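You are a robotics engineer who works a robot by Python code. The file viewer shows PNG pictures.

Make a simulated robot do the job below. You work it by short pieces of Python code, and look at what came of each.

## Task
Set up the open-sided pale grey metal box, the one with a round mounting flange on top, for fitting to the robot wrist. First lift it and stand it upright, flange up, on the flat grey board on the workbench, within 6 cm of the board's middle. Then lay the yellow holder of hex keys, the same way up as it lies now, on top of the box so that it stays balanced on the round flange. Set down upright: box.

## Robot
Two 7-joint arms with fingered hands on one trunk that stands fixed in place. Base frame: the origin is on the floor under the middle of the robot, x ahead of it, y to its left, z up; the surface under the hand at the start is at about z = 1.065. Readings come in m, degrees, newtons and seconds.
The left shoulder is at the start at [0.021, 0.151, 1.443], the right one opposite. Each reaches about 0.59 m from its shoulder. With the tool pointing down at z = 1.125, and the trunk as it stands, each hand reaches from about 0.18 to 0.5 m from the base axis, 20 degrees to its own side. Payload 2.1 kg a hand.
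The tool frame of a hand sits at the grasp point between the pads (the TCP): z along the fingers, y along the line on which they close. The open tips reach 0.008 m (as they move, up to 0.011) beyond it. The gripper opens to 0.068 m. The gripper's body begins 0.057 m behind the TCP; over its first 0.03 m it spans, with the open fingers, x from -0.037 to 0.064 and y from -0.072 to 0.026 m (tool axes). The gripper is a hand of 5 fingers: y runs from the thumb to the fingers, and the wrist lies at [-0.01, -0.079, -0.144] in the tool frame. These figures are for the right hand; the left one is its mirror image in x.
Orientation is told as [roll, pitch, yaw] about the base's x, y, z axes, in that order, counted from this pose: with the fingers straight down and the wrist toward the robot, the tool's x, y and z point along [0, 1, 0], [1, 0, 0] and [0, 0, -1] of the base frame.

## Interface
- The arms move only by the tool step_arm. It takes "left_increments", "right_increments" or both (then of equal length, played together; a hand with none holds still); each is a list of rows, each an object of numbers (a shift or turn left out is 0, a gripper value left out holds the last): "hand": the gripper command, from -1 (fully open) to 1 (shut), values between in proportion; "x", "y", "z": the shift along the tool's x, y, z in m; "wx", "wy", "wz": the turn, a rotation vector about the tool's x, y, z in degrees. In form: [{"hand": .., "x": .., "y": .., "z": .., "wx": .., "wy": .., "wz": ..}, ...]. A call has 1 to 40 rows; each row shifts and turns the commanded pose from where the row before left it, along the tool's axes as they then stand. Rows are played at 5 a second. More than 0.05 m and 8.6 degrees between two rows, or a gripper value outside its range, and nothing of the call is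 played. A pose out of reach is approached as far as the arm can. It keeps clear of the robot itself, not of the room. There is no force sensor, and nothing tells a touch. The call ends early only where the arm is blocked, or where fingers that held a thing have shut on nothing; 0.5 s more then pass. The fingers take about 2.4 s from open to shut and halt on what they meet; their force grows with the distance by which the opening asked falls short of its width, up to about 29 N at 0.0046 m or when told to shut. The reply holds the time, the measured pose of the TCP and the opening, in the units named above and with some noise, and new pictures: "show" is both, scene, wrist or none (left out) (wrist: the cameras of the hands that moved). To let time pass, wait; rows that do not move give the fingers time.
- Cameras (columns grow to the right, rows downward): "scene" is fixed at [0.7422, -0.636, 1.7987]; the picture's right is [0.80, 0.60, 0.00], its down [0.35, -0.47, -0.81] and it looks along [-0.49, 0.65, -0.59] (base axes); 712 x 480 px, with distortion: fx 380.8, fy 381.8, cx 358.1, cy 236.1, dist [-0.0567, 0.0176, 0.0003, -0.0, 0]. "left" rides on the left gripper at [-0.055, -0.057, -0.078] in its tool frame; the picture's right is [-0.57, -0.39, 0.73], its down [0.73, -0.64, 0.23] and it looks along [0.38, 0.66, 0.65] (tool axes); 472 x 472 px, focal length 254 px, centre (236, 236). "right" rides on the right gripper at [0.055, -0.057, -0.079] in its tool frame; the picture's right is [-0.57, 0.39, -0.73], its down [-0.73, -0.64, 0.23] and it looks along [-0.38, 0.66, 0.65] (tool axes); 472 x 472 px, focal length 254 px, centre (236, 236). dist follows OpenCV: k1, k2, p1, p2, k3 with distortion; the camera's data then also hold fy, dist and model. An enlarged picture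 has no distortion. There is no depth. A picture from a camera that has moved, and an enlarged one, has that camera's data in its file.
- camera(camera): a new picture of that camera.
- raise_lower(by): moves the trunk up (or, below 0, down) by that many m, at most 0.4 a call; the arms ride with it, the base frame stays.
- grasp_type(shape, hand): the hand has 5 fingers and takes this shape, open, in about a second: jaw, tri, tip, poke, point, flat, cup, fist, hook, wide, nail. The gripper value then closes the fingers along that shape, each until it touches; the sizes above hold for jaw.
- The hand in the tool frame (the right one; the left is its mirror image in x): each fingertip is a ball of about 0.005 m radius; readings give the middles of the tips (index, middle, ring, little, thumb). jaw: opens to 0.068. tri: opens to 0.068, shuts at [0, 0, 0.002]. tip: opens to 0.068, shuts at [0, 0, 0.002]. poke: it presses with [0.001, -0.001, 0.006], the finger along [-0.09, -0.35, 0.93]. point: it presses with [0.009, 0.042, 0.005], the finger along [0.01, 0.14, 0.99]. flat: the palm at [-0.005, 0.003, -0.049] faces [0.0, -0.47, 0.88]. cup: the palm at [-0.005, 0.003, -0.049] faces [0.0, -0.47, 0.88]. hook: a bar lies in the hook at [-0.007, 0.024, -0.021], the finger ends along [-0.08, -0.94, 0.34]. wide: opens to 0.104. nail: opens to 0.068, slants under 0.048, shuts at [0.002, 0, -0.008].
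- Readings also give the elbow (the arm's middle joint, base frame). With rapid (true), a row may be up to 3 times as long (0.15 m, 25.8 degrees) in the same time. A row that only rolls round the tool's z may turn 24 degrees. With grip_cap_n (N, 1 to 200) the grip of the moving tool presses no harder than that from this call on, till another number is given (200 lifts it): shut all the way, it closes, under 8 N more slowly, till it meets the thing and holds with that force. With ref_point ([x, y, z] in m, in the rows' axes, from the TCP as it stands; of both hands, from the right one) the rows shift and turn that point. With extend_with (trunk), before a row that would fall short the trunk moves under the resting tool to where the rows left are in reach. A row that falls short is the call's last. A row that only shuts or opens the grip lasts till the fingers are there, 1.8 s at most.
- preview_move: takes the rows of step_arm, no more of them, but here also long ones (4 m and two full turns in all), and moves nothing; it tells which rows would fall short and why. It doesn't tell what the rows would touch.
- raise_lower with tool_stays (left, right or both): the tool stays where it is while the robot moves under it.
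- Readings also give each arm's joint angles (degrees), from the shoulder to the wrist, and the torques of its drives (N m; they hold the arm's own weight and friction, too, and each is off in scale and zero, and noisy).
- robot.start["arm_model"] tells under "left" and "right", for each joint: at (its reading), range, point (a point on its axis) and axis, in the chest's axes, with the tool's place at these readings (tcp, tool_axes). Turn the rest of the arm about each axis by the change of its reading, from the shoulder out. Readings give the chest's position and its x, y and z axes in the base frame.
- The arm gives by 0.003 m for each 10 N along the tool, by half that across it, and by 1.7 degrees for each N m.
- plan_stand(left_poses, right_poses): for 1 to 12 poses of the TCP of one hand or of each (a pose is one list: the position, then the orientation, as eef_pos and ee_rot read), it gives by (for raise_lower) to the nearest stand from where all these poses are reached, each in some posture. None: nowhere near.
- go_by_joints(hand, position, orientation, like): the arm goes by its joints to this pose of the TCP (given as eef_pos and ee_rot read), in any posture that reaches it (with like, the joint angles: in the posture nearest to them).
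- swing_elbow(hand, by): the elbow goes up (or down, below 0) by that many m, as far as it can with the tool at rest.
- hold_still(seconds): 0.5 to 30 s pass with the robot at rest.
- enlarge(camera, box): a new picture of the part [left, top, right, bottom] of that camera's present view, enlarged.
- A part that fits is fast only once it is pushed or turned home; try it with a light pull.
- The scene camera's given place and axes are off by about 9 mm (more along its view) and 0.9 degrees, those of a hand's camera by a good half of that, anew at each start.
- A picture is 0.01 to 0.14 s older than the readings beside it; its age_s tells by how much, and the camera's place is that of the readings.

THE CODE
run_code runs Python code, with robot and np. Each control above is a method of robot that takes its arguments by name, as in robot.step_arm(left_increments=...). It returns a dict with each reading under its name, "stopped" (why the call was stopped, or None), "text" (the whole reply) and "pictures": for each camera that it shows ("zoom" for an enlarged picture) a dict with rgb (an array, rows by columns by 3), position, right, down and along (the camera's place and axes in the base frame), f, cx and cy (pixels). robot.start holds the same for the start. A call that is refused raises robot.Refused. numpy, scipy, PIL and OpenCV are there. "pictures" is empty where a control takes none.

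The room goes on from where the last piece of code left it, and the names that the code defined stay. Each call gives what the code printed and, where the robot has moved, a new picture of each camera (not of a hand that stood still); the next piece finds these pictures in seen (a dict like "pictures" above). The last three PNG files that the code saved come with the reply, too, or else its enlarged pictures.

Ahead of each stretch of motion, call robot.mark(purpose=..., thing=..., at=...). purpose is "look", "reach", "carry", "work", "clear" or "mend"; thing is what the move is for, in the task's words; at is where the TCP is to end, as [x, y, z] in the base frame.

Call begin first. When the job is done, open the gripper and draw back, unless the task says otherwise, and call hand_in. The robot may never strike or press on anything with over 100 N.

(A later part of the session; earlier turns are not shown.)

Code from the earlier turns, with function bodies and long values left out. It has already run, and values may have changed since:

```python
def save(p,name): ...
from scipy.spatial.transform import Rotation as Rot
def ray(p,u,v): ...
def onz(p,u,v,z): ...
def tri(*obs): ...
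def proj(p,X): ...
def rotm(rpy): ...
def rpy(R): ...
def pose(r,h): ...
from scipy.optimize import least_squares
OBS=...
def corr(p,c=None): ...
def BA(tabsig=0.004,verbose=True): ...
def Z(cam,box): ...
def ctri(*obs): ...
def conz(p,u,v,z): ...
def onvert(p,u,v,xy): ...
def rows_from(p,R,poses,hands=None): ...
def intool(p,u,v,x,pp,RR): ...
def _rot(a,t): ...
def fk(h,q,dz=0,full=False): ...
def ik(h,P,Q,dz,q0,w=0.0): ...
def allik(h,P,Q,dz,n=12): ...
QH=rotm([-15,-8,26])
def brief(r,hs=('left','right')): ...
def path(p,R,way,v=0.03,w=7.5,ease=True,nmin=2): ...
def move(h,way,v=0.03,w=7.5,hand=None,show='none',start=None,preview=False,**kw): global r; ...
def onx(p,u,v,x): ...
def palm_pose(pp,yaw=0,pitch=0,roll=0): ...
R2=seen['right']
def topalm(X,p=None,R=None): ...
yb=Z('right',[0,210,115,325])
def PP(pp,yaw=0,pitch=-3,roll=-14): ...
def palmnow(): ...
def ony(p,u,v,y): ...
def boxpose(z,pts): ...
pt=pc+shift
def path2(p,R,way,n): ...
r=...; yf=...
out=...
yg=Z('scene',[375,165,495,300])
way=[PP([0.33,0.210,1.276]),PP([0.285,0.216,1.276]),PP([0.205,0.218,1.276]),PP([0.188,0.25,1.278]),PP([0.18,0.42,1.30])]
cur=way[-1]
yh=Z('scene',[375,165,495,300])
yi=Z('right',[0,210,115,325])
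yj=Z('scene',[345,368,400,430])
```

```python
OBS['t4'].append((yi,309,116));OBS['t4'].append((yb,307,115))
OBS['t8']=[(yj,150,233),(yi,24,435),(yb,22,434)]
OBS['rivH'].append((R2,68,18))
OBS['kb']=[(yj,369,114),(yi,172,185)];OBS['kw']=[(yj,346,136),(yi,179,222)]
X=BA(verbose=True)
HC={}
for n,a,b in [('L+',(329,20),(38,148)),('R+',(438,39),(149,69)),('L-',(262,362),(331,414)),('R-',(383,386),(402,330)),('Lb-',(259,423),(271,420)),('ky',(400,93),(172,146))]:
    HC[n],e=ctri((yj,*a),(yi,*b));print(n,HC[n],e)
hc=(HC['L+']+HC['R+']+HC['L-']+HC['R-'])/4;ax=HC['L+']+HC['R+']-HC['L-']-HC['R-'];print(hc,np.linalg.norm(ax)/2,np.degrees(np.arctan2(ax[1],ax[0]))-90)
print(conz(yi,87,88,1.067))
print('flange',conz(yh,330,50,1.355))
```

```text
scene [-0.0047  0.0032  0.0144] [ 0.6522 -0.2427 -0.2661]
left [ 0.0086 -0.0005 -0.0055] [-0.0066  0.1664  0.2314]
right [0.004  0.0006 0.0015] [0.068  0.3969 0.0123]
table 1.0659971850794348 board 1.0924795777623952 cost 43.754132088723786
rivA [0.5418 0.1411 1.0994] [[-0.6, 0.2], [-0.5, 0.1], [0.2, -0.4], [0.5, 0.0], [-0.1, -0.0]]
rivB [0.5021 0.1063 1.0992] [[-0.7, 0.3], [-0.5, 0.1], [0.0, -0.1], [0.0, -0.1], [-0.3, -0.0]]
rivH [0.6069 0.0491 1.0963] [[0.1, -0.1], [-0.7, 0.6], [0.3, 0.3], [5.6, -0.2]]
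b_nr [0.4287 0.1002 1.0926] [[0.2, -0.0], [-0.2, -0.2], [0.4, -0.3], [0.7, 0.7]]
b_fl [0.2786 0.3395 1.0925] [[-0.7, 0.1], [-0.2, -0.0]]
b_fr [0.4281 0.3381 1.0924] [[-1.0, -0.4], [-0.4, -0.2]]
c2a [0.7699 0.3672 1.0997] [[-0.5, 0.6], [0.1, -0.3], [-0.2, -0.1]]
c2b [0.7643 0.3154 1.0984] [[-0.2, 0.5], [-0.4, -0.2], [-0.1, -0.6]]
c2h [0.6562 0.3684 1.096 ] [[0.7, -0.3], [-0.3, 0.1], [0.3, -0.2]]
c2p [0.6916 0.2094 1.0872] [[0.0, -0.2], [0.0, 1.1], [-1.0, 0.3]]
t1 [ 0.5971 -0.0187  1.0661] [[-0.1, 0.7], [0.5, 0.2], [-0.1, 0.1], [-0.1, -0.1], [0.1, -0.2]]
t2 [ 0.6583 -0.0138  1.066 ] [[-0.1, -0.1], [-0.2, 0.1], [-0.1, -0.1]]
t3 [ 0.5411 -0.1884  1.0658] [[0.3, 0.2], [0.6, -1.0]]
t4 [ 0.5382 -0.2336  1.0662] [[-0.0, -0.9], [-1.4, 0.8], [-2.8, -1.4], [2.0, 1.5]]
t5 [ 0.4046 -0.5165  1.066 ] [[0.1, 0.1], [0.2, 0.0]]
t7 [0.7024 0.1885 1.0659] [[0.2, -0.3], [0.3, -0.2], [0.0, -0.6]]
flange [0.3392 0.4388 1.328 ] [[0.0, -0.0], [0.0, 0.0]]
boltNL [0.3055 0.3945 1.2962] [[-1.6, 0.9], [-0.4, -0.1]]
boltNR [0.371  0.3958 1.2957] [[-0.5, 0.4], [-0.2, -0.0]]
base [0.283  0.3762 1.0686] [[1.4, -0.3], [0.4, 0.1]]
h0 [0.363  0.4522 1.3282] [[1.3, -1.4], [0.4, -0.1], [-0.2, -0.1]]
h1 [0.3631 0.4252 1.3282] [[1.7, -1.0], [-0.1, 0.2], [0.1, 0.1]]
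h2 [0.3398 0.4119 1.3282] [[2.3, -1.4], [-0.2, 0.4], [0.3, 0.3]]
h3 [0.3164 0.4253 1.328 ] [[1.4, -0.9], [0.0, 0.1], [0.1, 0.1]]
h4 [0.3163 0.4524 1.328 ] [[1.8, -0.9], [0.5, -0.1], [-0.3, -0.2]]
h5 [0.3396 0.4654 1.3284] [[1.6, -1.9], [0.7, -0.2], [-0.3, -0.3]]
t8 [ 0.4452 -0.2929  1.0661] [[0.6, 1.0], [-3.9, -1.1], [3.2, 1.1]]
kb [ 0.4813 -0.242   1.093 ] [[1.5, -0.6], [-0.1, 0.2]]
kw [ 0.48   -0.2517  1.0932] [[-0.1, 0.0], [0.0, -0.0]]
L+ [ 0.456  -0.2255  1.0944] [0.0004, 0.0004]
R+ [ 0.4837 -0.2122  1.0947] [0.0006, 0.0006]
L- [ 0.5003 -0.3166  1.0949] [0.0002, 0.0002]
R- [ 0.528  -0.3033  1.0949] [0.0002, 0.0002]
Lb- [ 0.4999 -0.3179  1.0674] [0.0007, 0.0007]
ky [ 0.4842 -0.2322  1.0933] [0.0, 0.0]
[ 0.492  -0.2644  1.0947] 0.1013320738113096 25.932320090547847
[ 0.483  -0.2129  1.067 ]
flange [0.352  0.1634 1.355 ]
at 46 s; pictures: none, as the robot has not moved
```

```python
H=np.array([0.492,-0.2644,1.081])
for dz in (-0.1,-0.14,-0.18):
    q,e,m=ik('right',H,QH,dz,np.array(r['right_joint angles']),0.1);print(dz,np.round(q),round(e,4),round(m))
for dz in (-0.04,0.0,0.05):
  for yw in (60,75,90):
    for z in (1.40,1.371):
        q,e,m=ik('right',np.array([0.353,0.161,z]),rotm([-15,-8,yw]),dz,np.array([85,-6,-89,78,50,-56,30.]),0.1);print(dz,yw,z,np.round(q),round(e,4),round(m))
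```

```text
-0.1 [ 55.  28. -32.  35.  61. -40. -46.] 0.0 33
-0.14 [ 56.  33. -32.  48.  56. -48. -36.] 0.0 46
-0.18 [ 60.  37. -37.  54.  58. -54. -30.] 0.0 52
-0.04 60 1.4 [112.  -7. -84.  69.  81. -62.  20.] 0.0 16
-0.04 60 1.371 [108.  -6. -86.  74.  75. -60.  24.] 0.0 17
-0.04 75 1.4 [110.  -5. -83.  66.  93. -57.  -3.] 0.0 18
-0.04 75 1.371 [106.  -3. -85.  71.  88. -54.   1.] 0.0 20
-0.04 90 1.4 [107.  -6. -80.  58. 107. -59. -29.] 0.0 17
-0.04 90 1.371 [103.  -4. -83.  64. 103. -55. -26.] 0.0 19
0.0 60 1.4 [106.  -5. -86.  76.  73. -60.  25.] 0.0 18
0.0 60 1.371 [102.  -5. -89.  78.  67. -58.  29.] 0.0 18
0.0 75 1.4 [105.  -3. -87.  73.  87. -52.   2.] 0.0 20
0.0 75 1.371 [100.  -2. -88.  76.  80. -50.   5.] 0.0 21
0.0 90 1.4 [102.  -3. -84.  65. 103. -53. -26.] 0.0 20
0.0 90 1.371 [ 97.  -2. -85.  69.  97. -50. -24.] 0.0 21
0.05 60 1.4 [ 97.  -4. -89.  80.  62. -58.  30.] 0.0 19
0.05 60 1.371 [ 91.  -4. -89.  81.  55. -58.  31.] 0.0 19
0.05 75 1.4 [ 96.  -1. -88.  77.  75. -50.   7.] 0.0 22
0.05 75 1.371 [ 90.  -1. -88.  78.  69. -49.   8.] 0.0 22
0.05 90 1.4 [ 94.  -1. -86.  70.  95. -48. -23.] 0.0 22
0.05 90 1.371 [ 89.  -1. -87.  71.  90. -46. -23.] 0.0 22
at 46 s; pictures: none, as the robot has not moved
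```

```python
robot.mark(purpose='reach',thing='yellow holder of hex keys',at=[float(a) for a in H])
r=robot.raise_lower(by=-0.11);brief(r)
way=[(H+[-0.008,0,0.06],QH),(H+[0,0,0.028],QH),(H,QH)]
p_,R_=pose(r,'right');rows=rows_from(p_,R_,path2(p_,R_,way,11))
pv=robot.preview_move(right_increments=rows)['text'];print(pv)
if pv.startswith('every'):
    r=robot.step_arm(right_increments=rows);brief(r,('right',))
    p_,R_=pose(r,'right');print(p_+np.array(r['right_fingertips'])@R_.T)
    yk=Z('scene',[320,345,420,435])
```

```text
t 48.3 stopped None chest [0.0088, -0.0004, 1.3009]
left [0.1989, 0.4353, 1.2336] [164.7, 24.3, -7.2] gap 0.0574 q [2.7, 106.5, -81.5, 103.2, -80.6, -107.3, 17.8] tq [0.35, 5.22, 0.7, -0.12, -0.08, -0.24, -0.04]
right [0.4116, -0.2589, 1.2295] [-15.0, -8.0, 26.0] gap 0.068 q [56.0, 55.5, -23.1, 97.8, 60.8, -80.9, -8.4] tq [4.02, 1.94, 1.27, 0.75, -0.13, 0.44, 0.0]
every row is in reach
right fingertips at the last pose, as now bent (base frame): [[0.523, -0.246, 1.084], [0.529, -0.255, 1.086], [0.532, -0.264, 1.092], [0.532, -0.271, 1.106], [0.456, -0.282, 1.075]]
t 51.0 stopped None chest [0.0047, 0.0099, 1.3029]
right [0.4914, -0.2604, 1.0934] [-15.8, -6.5, 25.8] gap 0.0681 q [56.8, 34.4, -31.2, 51.8, 53.4, -52.6, -33.1] tq [-6.52, 2.33, -1.88, -4.99, -0.9, -2.74, 0.14]
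[[ 0.5237 -0.2409  1.0947]
 [ 0.5293 -0.2499  1.0959]
 [ 0.5327 -0.2595  1.1027]
 [ 0.5342 -0.2663  1.1177]
 [ 0.4544 -0.2905  1.0952]]
at 51 s; pictures: scene, right, left, 107_zoom.png
```

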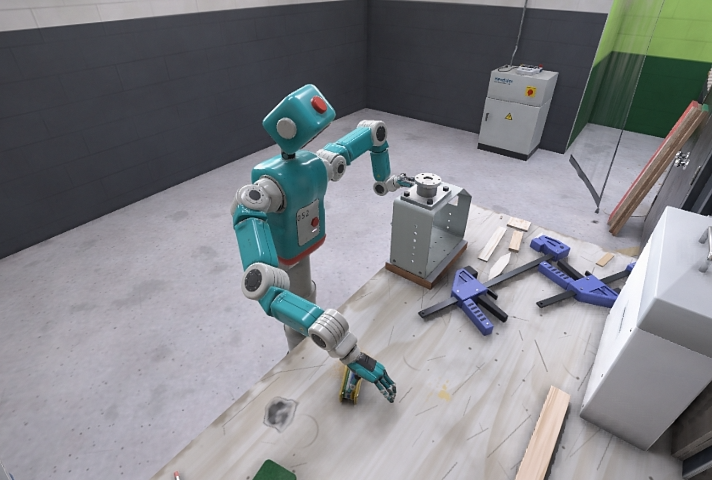

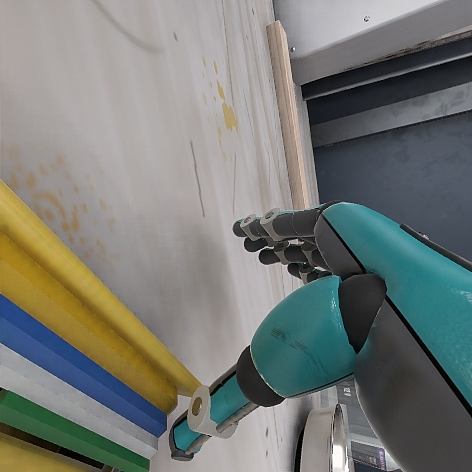

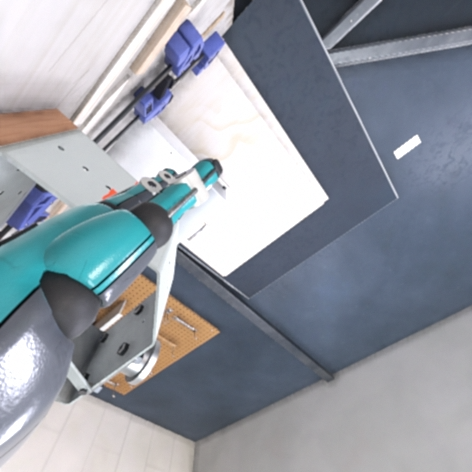

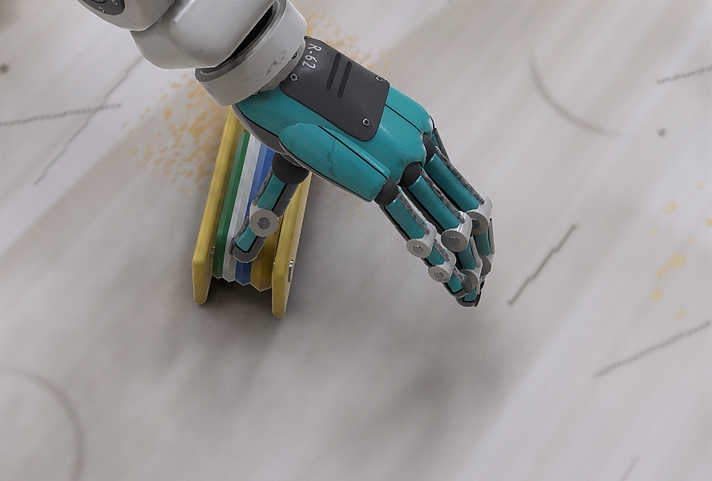

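```python
a=conz(yk,202,266,1.095);b=conz(yk,281,280,1.095);a2=conz(yk,233,120,1.095);b2=conz(yk,303,180,1.095)
print(a,b,a2,b2)
d=(a2-a)/np.linalg.norm(a2-a);yw=np.degrees(np.arctan2(d[1],d[0]))-90;hc=(a+b)/2+d*0.0507;print(hc,yw,np.degrees(np.arctan2(*(b-a)[1::-1])))
Hold=H.copy();QHold=QH.copy()
H=np.array([hc[0],hc[1],1.081]);QH=rotm([-15,-8,yw])
robot.mark(purpose='mend',thing='yellow holder of hex keys',at=[float(x) for x in H+[0,0,0.04]])
move('right',[(Hold+[0,0,0.036],QHold),(H+[0,0,0.04],QH)],v=0.015,start=(Hold,QHold))
p_,R_=pose(r,'right');print(p_+np.array(r['right_fingertips'])@R_.T)
yl=Z('scene',[310,345,410,435])
```

```text
[ 0.4448 -0.3068  1.095 ] [ 0.4721 -0.2932  1.095 ] [ 0.414  -0.2493  1.095 ] [ 0.4531 -0.2541  1.095 ]
[ 0.4345 -0.2553  1.095 ] 28.181326527351317 26.381349683140236
t 53.6 stopped None chest [0.0087, 0.0011, 1.3024]
right [0.4343, -0.2555, 1.1218] [-15.3, -7.9, 28.2] gap 0.0675 q [40.5, 50.2, -25.3, 89.4, 54.4, -61.0, -15.7] tq [4.17, 2.45, 1.42, 1.25, 0.08, 0.32, 0.0]
[[ 0.4657 -0.2346  1.124 ]
 [ 0.4716 -0.2435  1.1252]
 [ 0.4754 -0.253   1.1319]
 [ 0.4769 -0.26    1.1468]
 [ 0.3995 -0.2738  1.1152]]
at 54 s; pictures: scene, right, 110_zoom.png
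```

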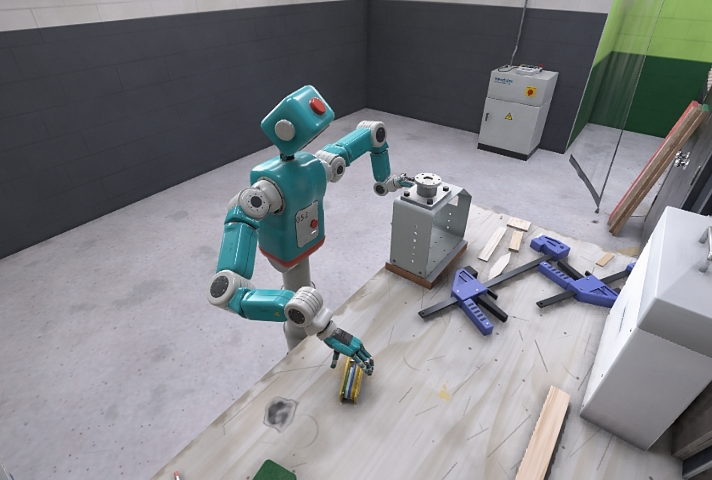

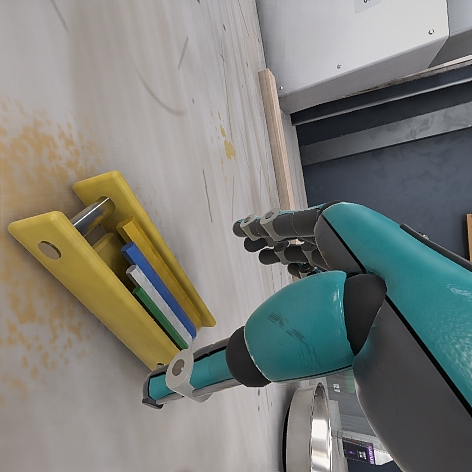

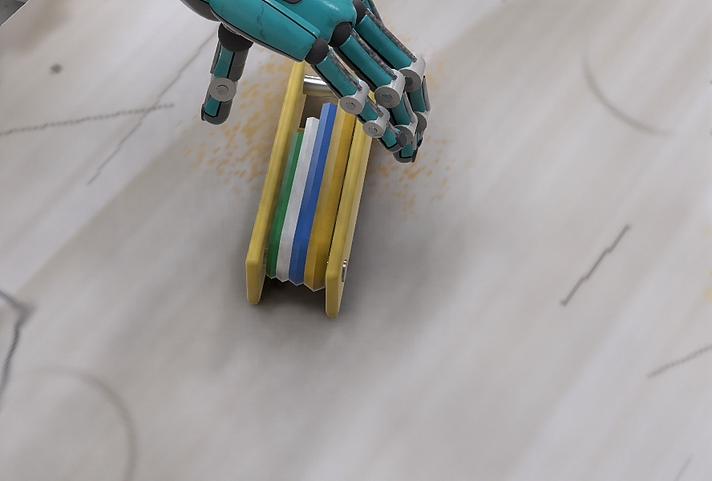

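```python
R4=seen['right'];R4['cam']='right'
A=[conz(R4,58,213,1.095),conz(R4,117,173,1.095),conz(R4,213,323,1.095)]
Bq=[conz(yl,300,63,1.095),conz(yl,256,266,1.095),conz(yl,335,280,1.095)]
print(A,Bq)
hc=(A[0]+A[2]+Bq[0]+Bq[2])/4;d=A[1]-A[2]+Bq[0]-Bq[1];yw2=np.degrees(np.arctan2(d[1],d[0]))-90;print(hc,yw2)
st=(H+[0,0,0.04],QH)
if np.linalg.norm(hc[:2]-H[:2])<0.008:
    H=np.array([hc[0],hc[1],1.081]);QH=rotm([-15,-8,yw2])
    robot.mark(purpose='reach',thing='yellow holder of hex keys',at=[float(x) for x in H])
    move('right',[(H,QH)],v=0.014,start=st,hand=-0.7)
    p_,R_=pose(r,'right');print(p_+np.array(r['right_fingertips'])@R_.T)
    ym=Z('scene',[310,345,410,435])
```

```text
[array([ 0.3959, -0.2144,  1.095 ]), array([ 0.4225, -0.2011,  1.095 ]), array([ 0.4663, -0.2892,  1.095 ])] [array([ 0.4013, -0.2242,  1.095 ]), array([ 0.445 , -0.3065,  1.095 ]), array([ 0.4723, -0.2929,  1.095 ])]
[ 0.434  -0.2552  1.095 ] 27.164674882981927
t 55.1 stopped None chest [0.0087, 0.0012, 1.3024]
right [0.4337, -0.255, 1.0813] [-15.1, -8.3, 27.0] gap 0.0566 q [35.1, 48.2, -26.0, 86.3, 51.4, -53.5, -16.1] tq [4.58, 2.54, 1.43, 1.36, 0.14, 0.25, -0.03]
[[ 0.4625 -0.2368  1.0825]
 [ 0.467  -0.2466  1.0851]
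 [ 0.4703 -0.2552  1.0904]
 [ 0.4726 -0.2621  1.1035]
 [ 0.4031 -0.2708  1.0756]]
at 55 s; pictures: scene, right, 113_zoom.png
```

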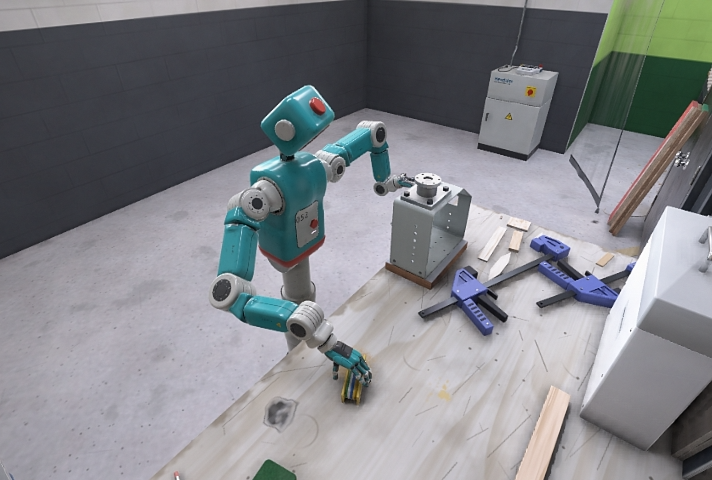

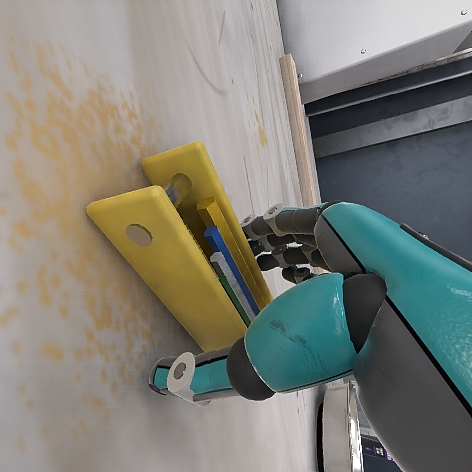

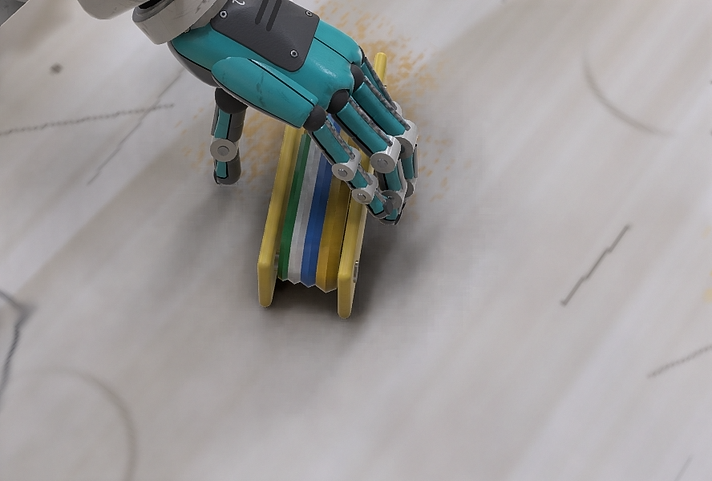

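```python
R5=seen['right'];R5['cam']='right'
Bq=[conz(ym,381,55,1.095),conz(ym,267,268,1.095),conz(ym,347,282,1.095)]
A=[conz(R5,158,188,1.095),conz(R5,199,144,1.095)]
print(Bq,A,(Bq[0]+Bq[1])/2)
yn=Z('scene',[310,345,410,435])
```

```text
[array([ 0.4259, -0.2005,  1.095 ]), array([ 0.4488, -0.3046,  1.095 ]), array([ 0.4764, -0.2908,  1.095 ])] [array([ 0.3966, -0.2138,  1.095 ]), array([ 0.4216, -0.2003,  1.095 ])] [ 0.4373 -0.2526  1.095 ]
at 55 s; pictures: 115_zoom.png
```

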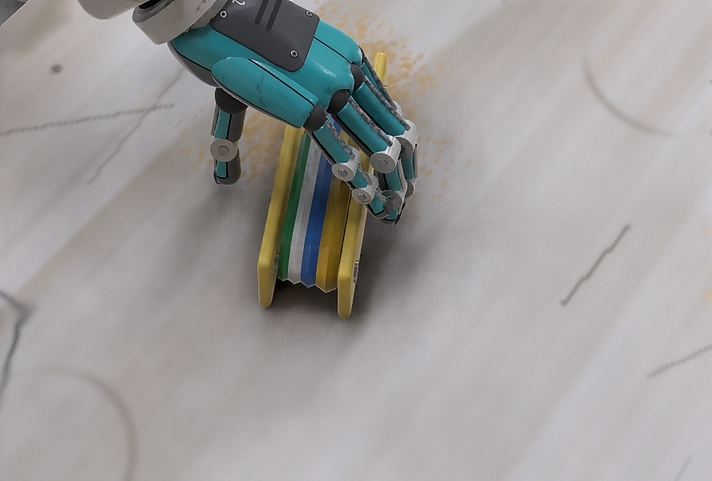

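```python
r=robot.step_arm(right_increments=[{'hand':1}],grip_cap_n=15);brief(r,('right',));print(r['right_fingertips'])
yo=Z('scene',[310,345,410,435]);R6=robot.camera(camera='right')['pictures']['right'];R6['cam']='right';r6=r
if 0.028<r['right_finger_gap']<0.042:
    robot.mark(purpose='carry',thing='yellow holder of hex keys',at=[0.353,0.162,1.372])
    move('right',[(H+[0,0,0.04],QH)],v=0.01,start=(H,QH));print(r['right_fingertips'])
    yp=Z('scene',[310,335,410,425])
    save(yo,'a.png');save(R6,'b.png');save(yp,'c.png')
```

```text
t 57.0 stopped None chest [0.0086, 0.0013, 1.3024]
right [0.4338, -0.2549, 1.0816] [-15.1, -8.3, 27.2] gap 0.0274 q [35.2, 48.2, -26.0, 86.2, 51.5, -53.7, -16.2] tq [4.31, 2.24, 1.21, 1.24, 0.14, 0.34, 0.01]
[[0.0028, 0.0204, 0.0031], [-0.0077, 0.0203, 0.0036], [-0.0192, 0.0211, 0.0001], [-0.0282, 0.0155, -0.0084], [-0.0003, -0.0209, 0.0027]]
at 57 s; pictures: scene, right, 117_zoom.png
```

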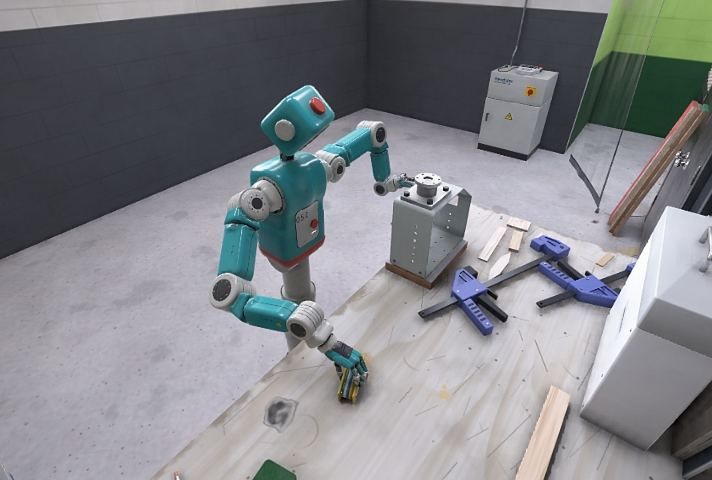

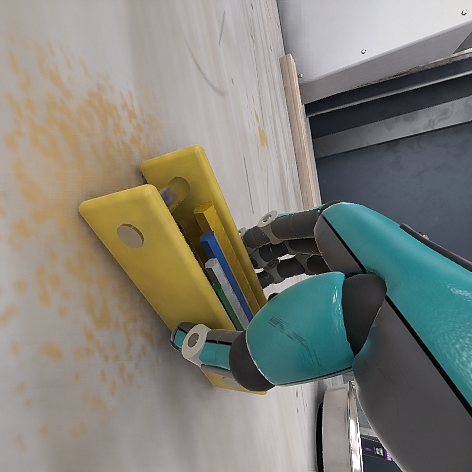

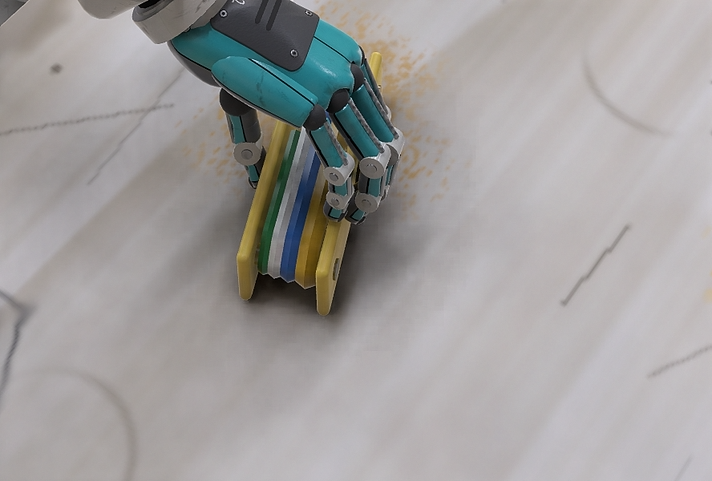

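```python
robot.mark(purpose='carry',thing='yellow holder of hex keys',at=[0.353,0.162,1.372])
move('right',[(H+[0,0,0.04],QH)],v=0.01,start=(H,QH));print(r['right_fingertips'])
yp=Z('scene',[310,335,410,425]);yq=Z('right',[50,125,330,405]);r7=r
```

```text
t 58.7 stopped None chest [0.009, 0.0009, 1.3023]
right [0.4328, -0.2577, 1.1209] [-15.1, -8.2, 27.2] gap 0.0259 q [40.0, 50.5, -24.9, 90.2, 53.6, -61.1, -14.2] tq [5.6, 1.98, 1.5, 1.71, -0.09, 0.49, 0.04]
[[0.0029, 0.0189, 0.0034], [-0.0077, 0.0198, 0.0033], [-0.0177, 0.0197, 0.0004], [-0.0282, 0.0155, -0.0084], [-0.0009, -0.0216, 0.0017]]
at 59 s; pictures: scene, right, 121_zoom.png, 122_zoom.png
```

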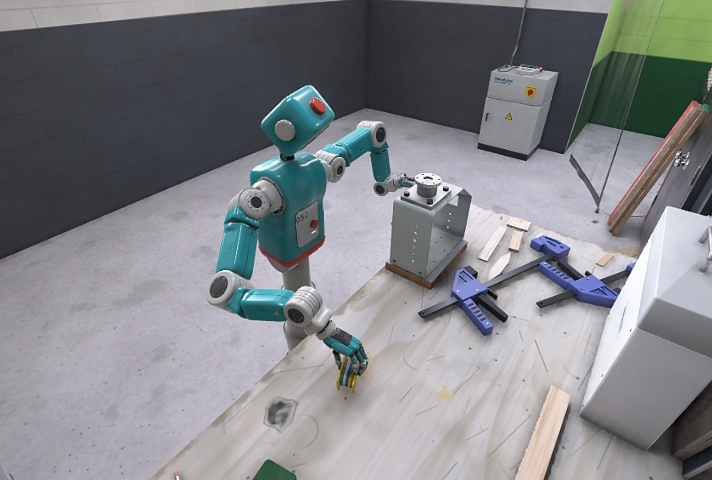

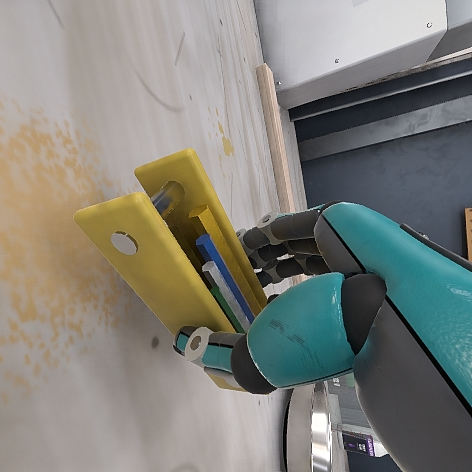

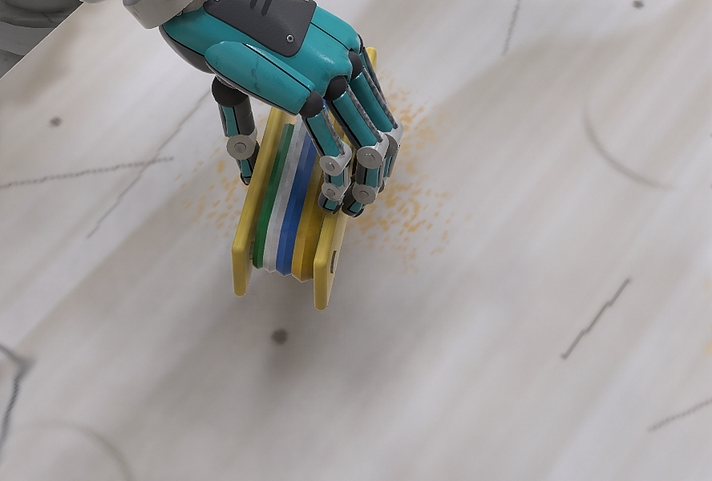

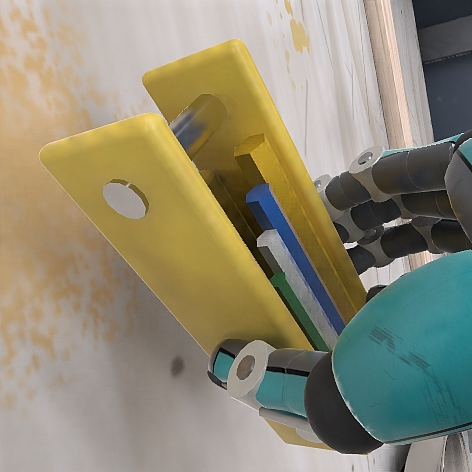

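```python
def hm(k): return np.array([-0.0153 if k[0]=='L' else 0.0153,0.0507 if k[1]=='+' else -0.0507,0.0137 if k[2]=='t' else -0.0137])
def hfit(views,x0,yaw0):
    def f(v):
        R=Rot.from_euler('xyz',v[3:6],degrees=True);o=[]
        for i,(z,pts) in enumerate(views):
            q=corr(z);off=v[6:9]*(0.5 if z['cam']=='scene' else -0.5)
            for k in pts: o+=list((proj(q,v[:3]+off+R.apply(hm(k)))-pts[k])/2.5)
        return np.r_[o,v[6:9]/0.002]
    s=least_squares(f,np.r_[x0,0,0,yaw0,0,0,0],x_scale=[.001]*3+[1]*3+[.001]*3);v=s.x
    print('centre',v[:3],'rpy',v[3:6],'off',v[6:],'rms',np.sqrt(np.mean(s.fun**2))*2.5)
    return v[:3],Rot.from_euler('xyz',v[3:6],degrees=True).as_matrix()
c0,Rh0=hfit([(R5,{'L+t':(158,188),'L+b':(89,209),'R+t':(199,144),'R+b':(144,162)}),(ym,{'R+t':(381,57),'L-t':(267,268),'L-b':(266,302),'R-t':(347,282),'R-b':(345,315)})],H,27)
c1,Rh1=hfit([(yq,{'L+t':(155,120),'L+b':(45,154),'R+t':(236,44),'R+b':(147,79),'L-b':(285,440)}),(yp,{'R+t':(370,52),'L-t':(240,254),'L-b':(240,291),'R-t':(322,267),'R-b':(321,306)})],H+[0,0,.04],27)
p7,R7=pose(r7,'right');cin=R7.T@(c1-p7);Rin=R7.T@Rh1;print(cin)
```

```text
centre [ 0.4364 -0.2509  1.0786] rpy [ 0.6507  0.6646 28.4484] off [-0.0008  0.0001 -0.0001] rms 1.8728357218345573
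centre [ 0.4299 -0.2559  1.1191] rpy [-2.3892 -0.4907 25.7243] off [ 0.0017  0.0012 -0.0007] rms 2.3274572660632273
[ 0.0032 -0.002   0.0007]
at 59 s; pictures: none, as the robot has not moved
```

```python
def hold_pose(c,yaw):
    Q=Rot.from_euler('xyz',[0.3,0.3,yaw],degrees=True).as_matrix()@Rin.T
    return np.array(c)-Q@cin,Q
r=robot.raise_lower(by=0.17);brief(r,('right',))
way=[hold_pose([0.415,-0.13,1.385],38),hold_pose([0.385,0.0,1.415],56),hold_pose([0.358,0.13,1.41],73),hold_pose([0.353,0.161,1.392],75)]
p_,R_=pose(r,'right');rows=rows_from(p_,R_,path2(p_,R_,way,21))
pv=robot.preview_move(right_increments=rows+rows_from(*way[-1],[hold_pose([0.353,0.161,1.37],75)]))['text'];print(pv)
if pv.startswith('every') and not r['stopped'] and r['right_finger_gap']>0.02:
    r=robot.step_arm(right_increments=rows);brief(r,('right',));curR=way[-1];print(r['right_fingertips'])
    yr=Z('scene',[385,145,470,210]);ys=Z('right',[20,125,330,435]);r8=r
```

```text
t 61.4 stopped None chest [0.0058, 0.0014, 1.4722]
right [0.4328, -0.2574, 1.2907] [-15.1, -8.1, 27.2] gap 0.0259 q [39.4, 48.5, -24.0, 88.3, 52.7, -61.7, -15.8] tq [5.66, 2.36, 1.61, 1.77, 0.09, 0.5, 0.05]
every row is in reach
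right fingertips at the last pose, as now bent (base frame): [[0.358, 0.182, 1.372], [0.37, 0.179, 1.375], [0.378, 0.176, 1.38], [0.385, 0.169, 1.389], [0.351, 0.142, 1.368]]
t 66.7 stopped None chest [0.0061, 0.0053, 1.4721]
right [0.3566, 0.1634, 1.3951] [-12.2, -7.2, 76.0] gap 0.0259 q [82.5, -6.2, -63.8, 73.4, 64.4, -68.2, -5.1] tq [6.02, -0.16, 1.7, 0.96, -0.04, 0.56, 0.01]
[[0.0041, 0.0188, 0.0033], [-0.0077, 0.0198, 0.0033], [-0.0185, 0.0203, -0.0004], [-0.0282, 0.0155, -0.0084], [0.0002, -0.0219, 0.0027]]
at 67 s; pictures: scene, right, left, 127_zoom.png, 128_zoom.png
```

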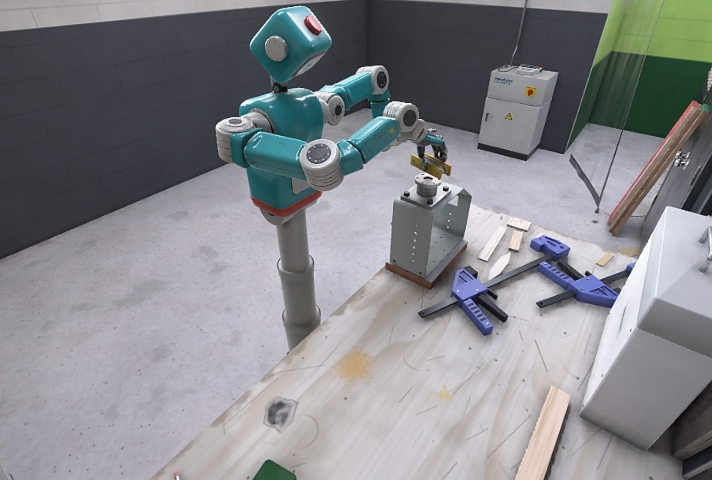

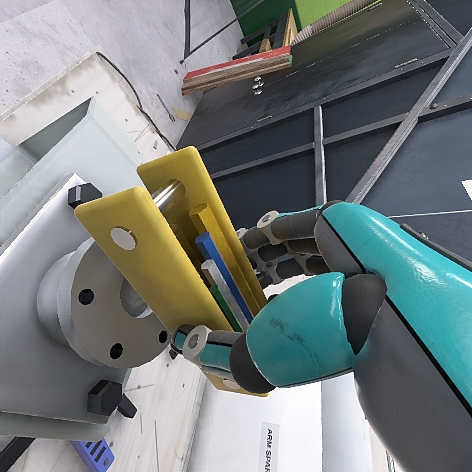

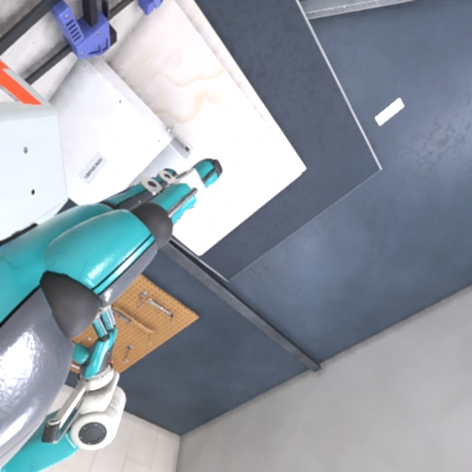

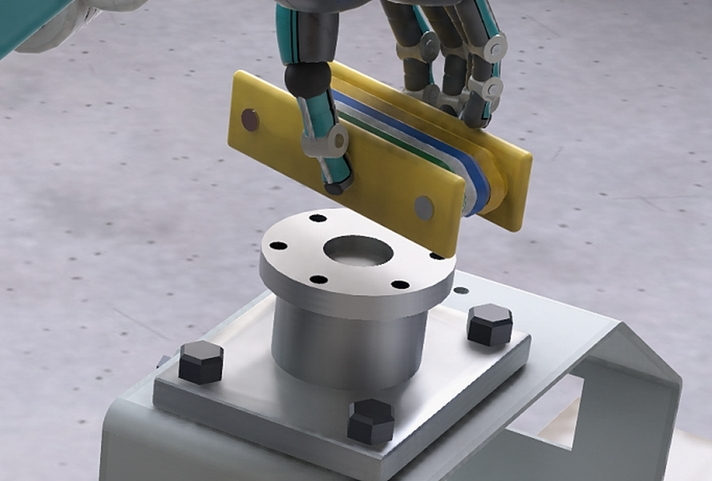

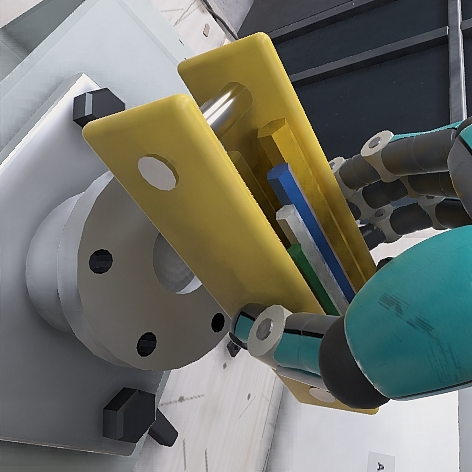

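```python
hh=[ctri((yr,*a),(ys,*b)) for a,b in [((278,245),(101,261)),((318,279),(146,344)),((400,285),(218,322))]]
for h in hh: print(h)
fc=hh[0][0]+hh[2][0]-hh[1][0];print('flange',fc,conz(yr,358,250,fc[2]))
c2,Rh2=hfit([(ys,{'L+t':(186,100),'L+b':(86,130),'R+t':(262,37),'R+b':(182,66),'L-b':(300,400),'L-t':(375,410)}),(yr,{'L+t':(240,73),'L+b':(232,142),'L-t':(459,184),'L-b':(450,254),'R-t':(526,158),'R-b':(515,227)})],[0.353,0.161,1.392],75)
print(fc-c2)
print(ctri((yr,250,120),(ys,156,173)),ctri((yr,424,208),(ys,322,395)))
```

```text
(array([0.329 , 0.1489, 1.3561]), [0.0002, 0.0002])
(array([0.352 , 0.1354, 1.3558]), [0.0001, 0.0001])
(array([0.3757, 0.1488, 1.3556]), [0.0002, 0.0002])
flange [0.3526 0.1623 1.3558] [0.3523 0.1623 1.3558]
centre [0.3539 0.1623 1.3932] rpy [ 1.0645 -1.243  73.3076] off [0.0002 0.0005 0.0003] rms 2.1225725449929076
[-0.0012  0.     -0.0374]
(array([0.3099, 0.1558, 1.3943]), [0.0001, 0.0001]) (array([0.3874, 0.1334, 1.3928]), [0.0001, 0.0001])
at 67 s; pictures: none, as the robot has not moved
```

```python
dR=Rot.from_euler('xyz',[0.3,-0.3,73.3],degrees=True).as_matrix()@Rh2.T
tgt=(curR[0]+[-0.0022,0.0003,-0.0228],dR@curR[1])
rows=rows_from(*curR,path2(*curR,[tgt],6))
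r=robot.step_arm(right_increments=rows);brief(r,('right',));curR=tgt
yt=Z('scene',[385,145,470,210])
if r8['right_eef_pos'][2]-r['right_eef_pos'][2]>0.019 and not r['stopped']:
    robot.mark(purpose='clear',thing='yellow holder of hex keys',at=[0.34,-0.08,1.46])
    r=robot.step_arm(right_increments=[{'hand':-0.85}]);brief(r,('right',));print(r['right_fingertips'])
    yu=Z('scene',[385,145,470,210])
```

```text
t 68.1 stopped None chest [0.0061, 0.0052, 1.4723]
right [0.3546, 0.1644, 1.373] [-13.0, -6.3, 76.1] gap 0.0259 q [85.6, -3.4, -74.8, 75.6, 68.3, -60.2, -0.4] tq [6.02, -0.11, 1.75, 0.85, -0.16, 0.58, 0.04]
t 69.4 stopped None chest [0.0058, 0.0051, 1.4723]
right [0.354, 0.1631, 1.3726] [-13.0, -6.4, 76.2] gap 0.0625 q [85.6, -3.3, -74.7, 75.6, 68.5, -60.3, -0.6] tq [5.72, 0.03, 1.53, 0.65, -0.06, 0.32, 0.02]
[[0.0041, 0.0354, 0.0029], [-0.0075, 0.0356, 0.0033], [-0.0181, 0.0354, 0.0015], [-0.0279, 0.0355, -0.0115], [0.0002, -0.0365, 0.0013]]
at 69 s; pictures: scene, right, 131_zoom.png, 133_zoom.png
```

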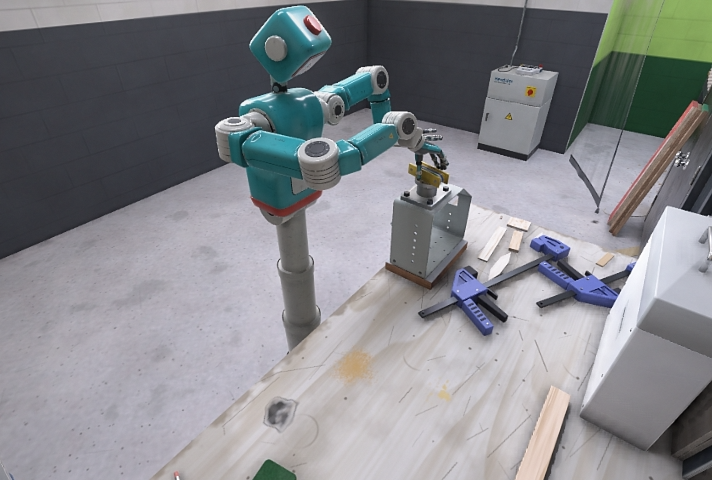

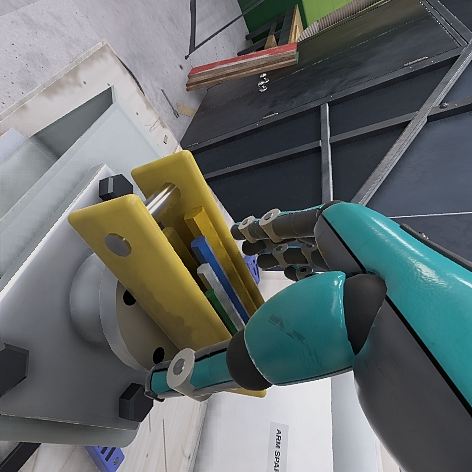

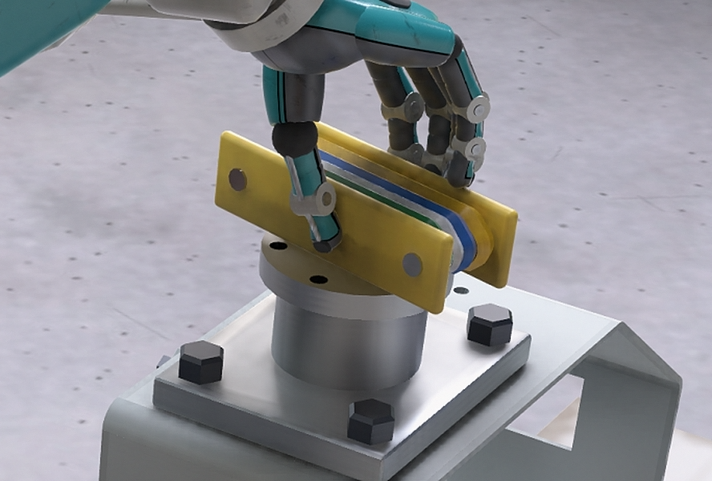

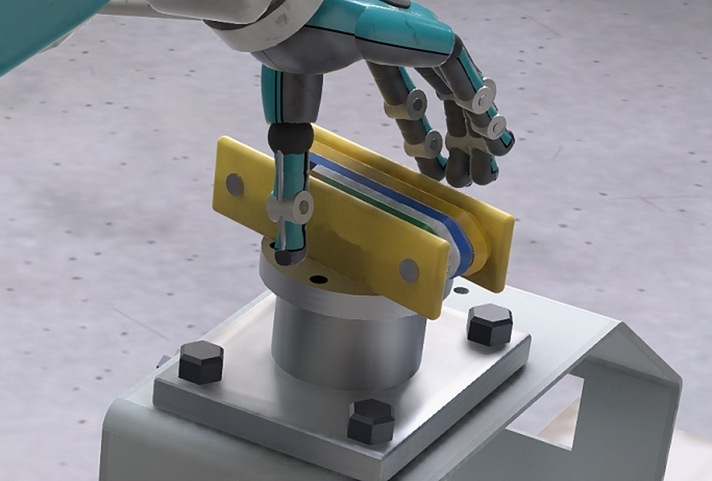

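```python
way=[(curR[0]+[0,0,0.042],curR[1]),(curR[0]+[0,-0.04,0.068],curR[1]),([0.36,-0.08,1.44],rotm([-13,-7,50]))]
rows=rows_from(*curR,path2(*curR,way,14),[-1]*14)
pv=robot.preview_move(right_increments=rows)['text'];print(pv[:120])
if pv.startswith('every'):
    r=robot.step_arm(right_increments=rows);brief(r)
    yv=Z('scene',[385,145,470,210]);yw_=Z('scene',[365,150,505,300])
```

```text
every row is in reach
right fingertips at the last pose, as now bent (base frame): [[0.381, -0.049, 1.442], [0.389, -0.0
t 72.9 stopped None chest [0.0049, 0.0018, 1.4723]
left [0.2, 0.4365, 1.4032] [164.6, 24.4, -7.4] gap 0.0574 q [4.5, 106.0, -82.4, 102.9, -81.1, -105.2, 17.4] tq [0.54, 6.08, 0.76, -0.08, -0.04, -0.31, -0.02]
right [0.3591, -0.0794, 1.4409] [-12.8, -6.8, 49.9] gap 0.0659 q [99.8, 50.0, -74.8, 112.3, 82.4, -68.4, 12.6] tq [4.43, -0.3, 1.47, -0.21, -0.09, 0.31, -0.02]
at 73 s; pictures: scene, right, 137_zoom.png, 138_zoom.png
```

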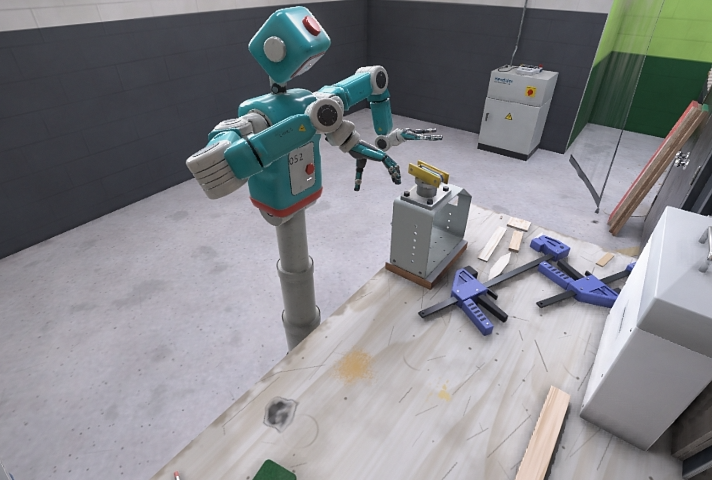

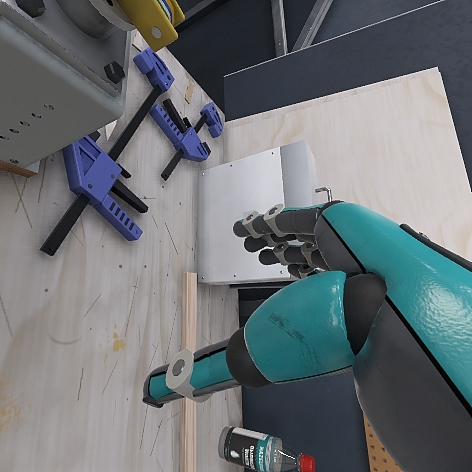

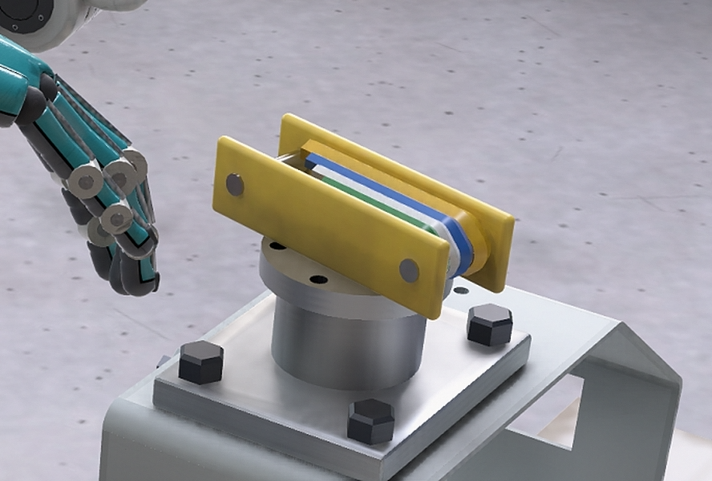

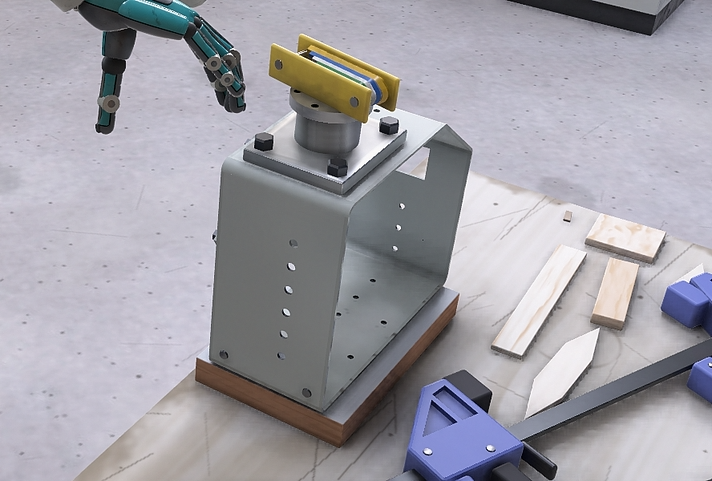

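Request:
hand_in()

```text
Handed in.
```

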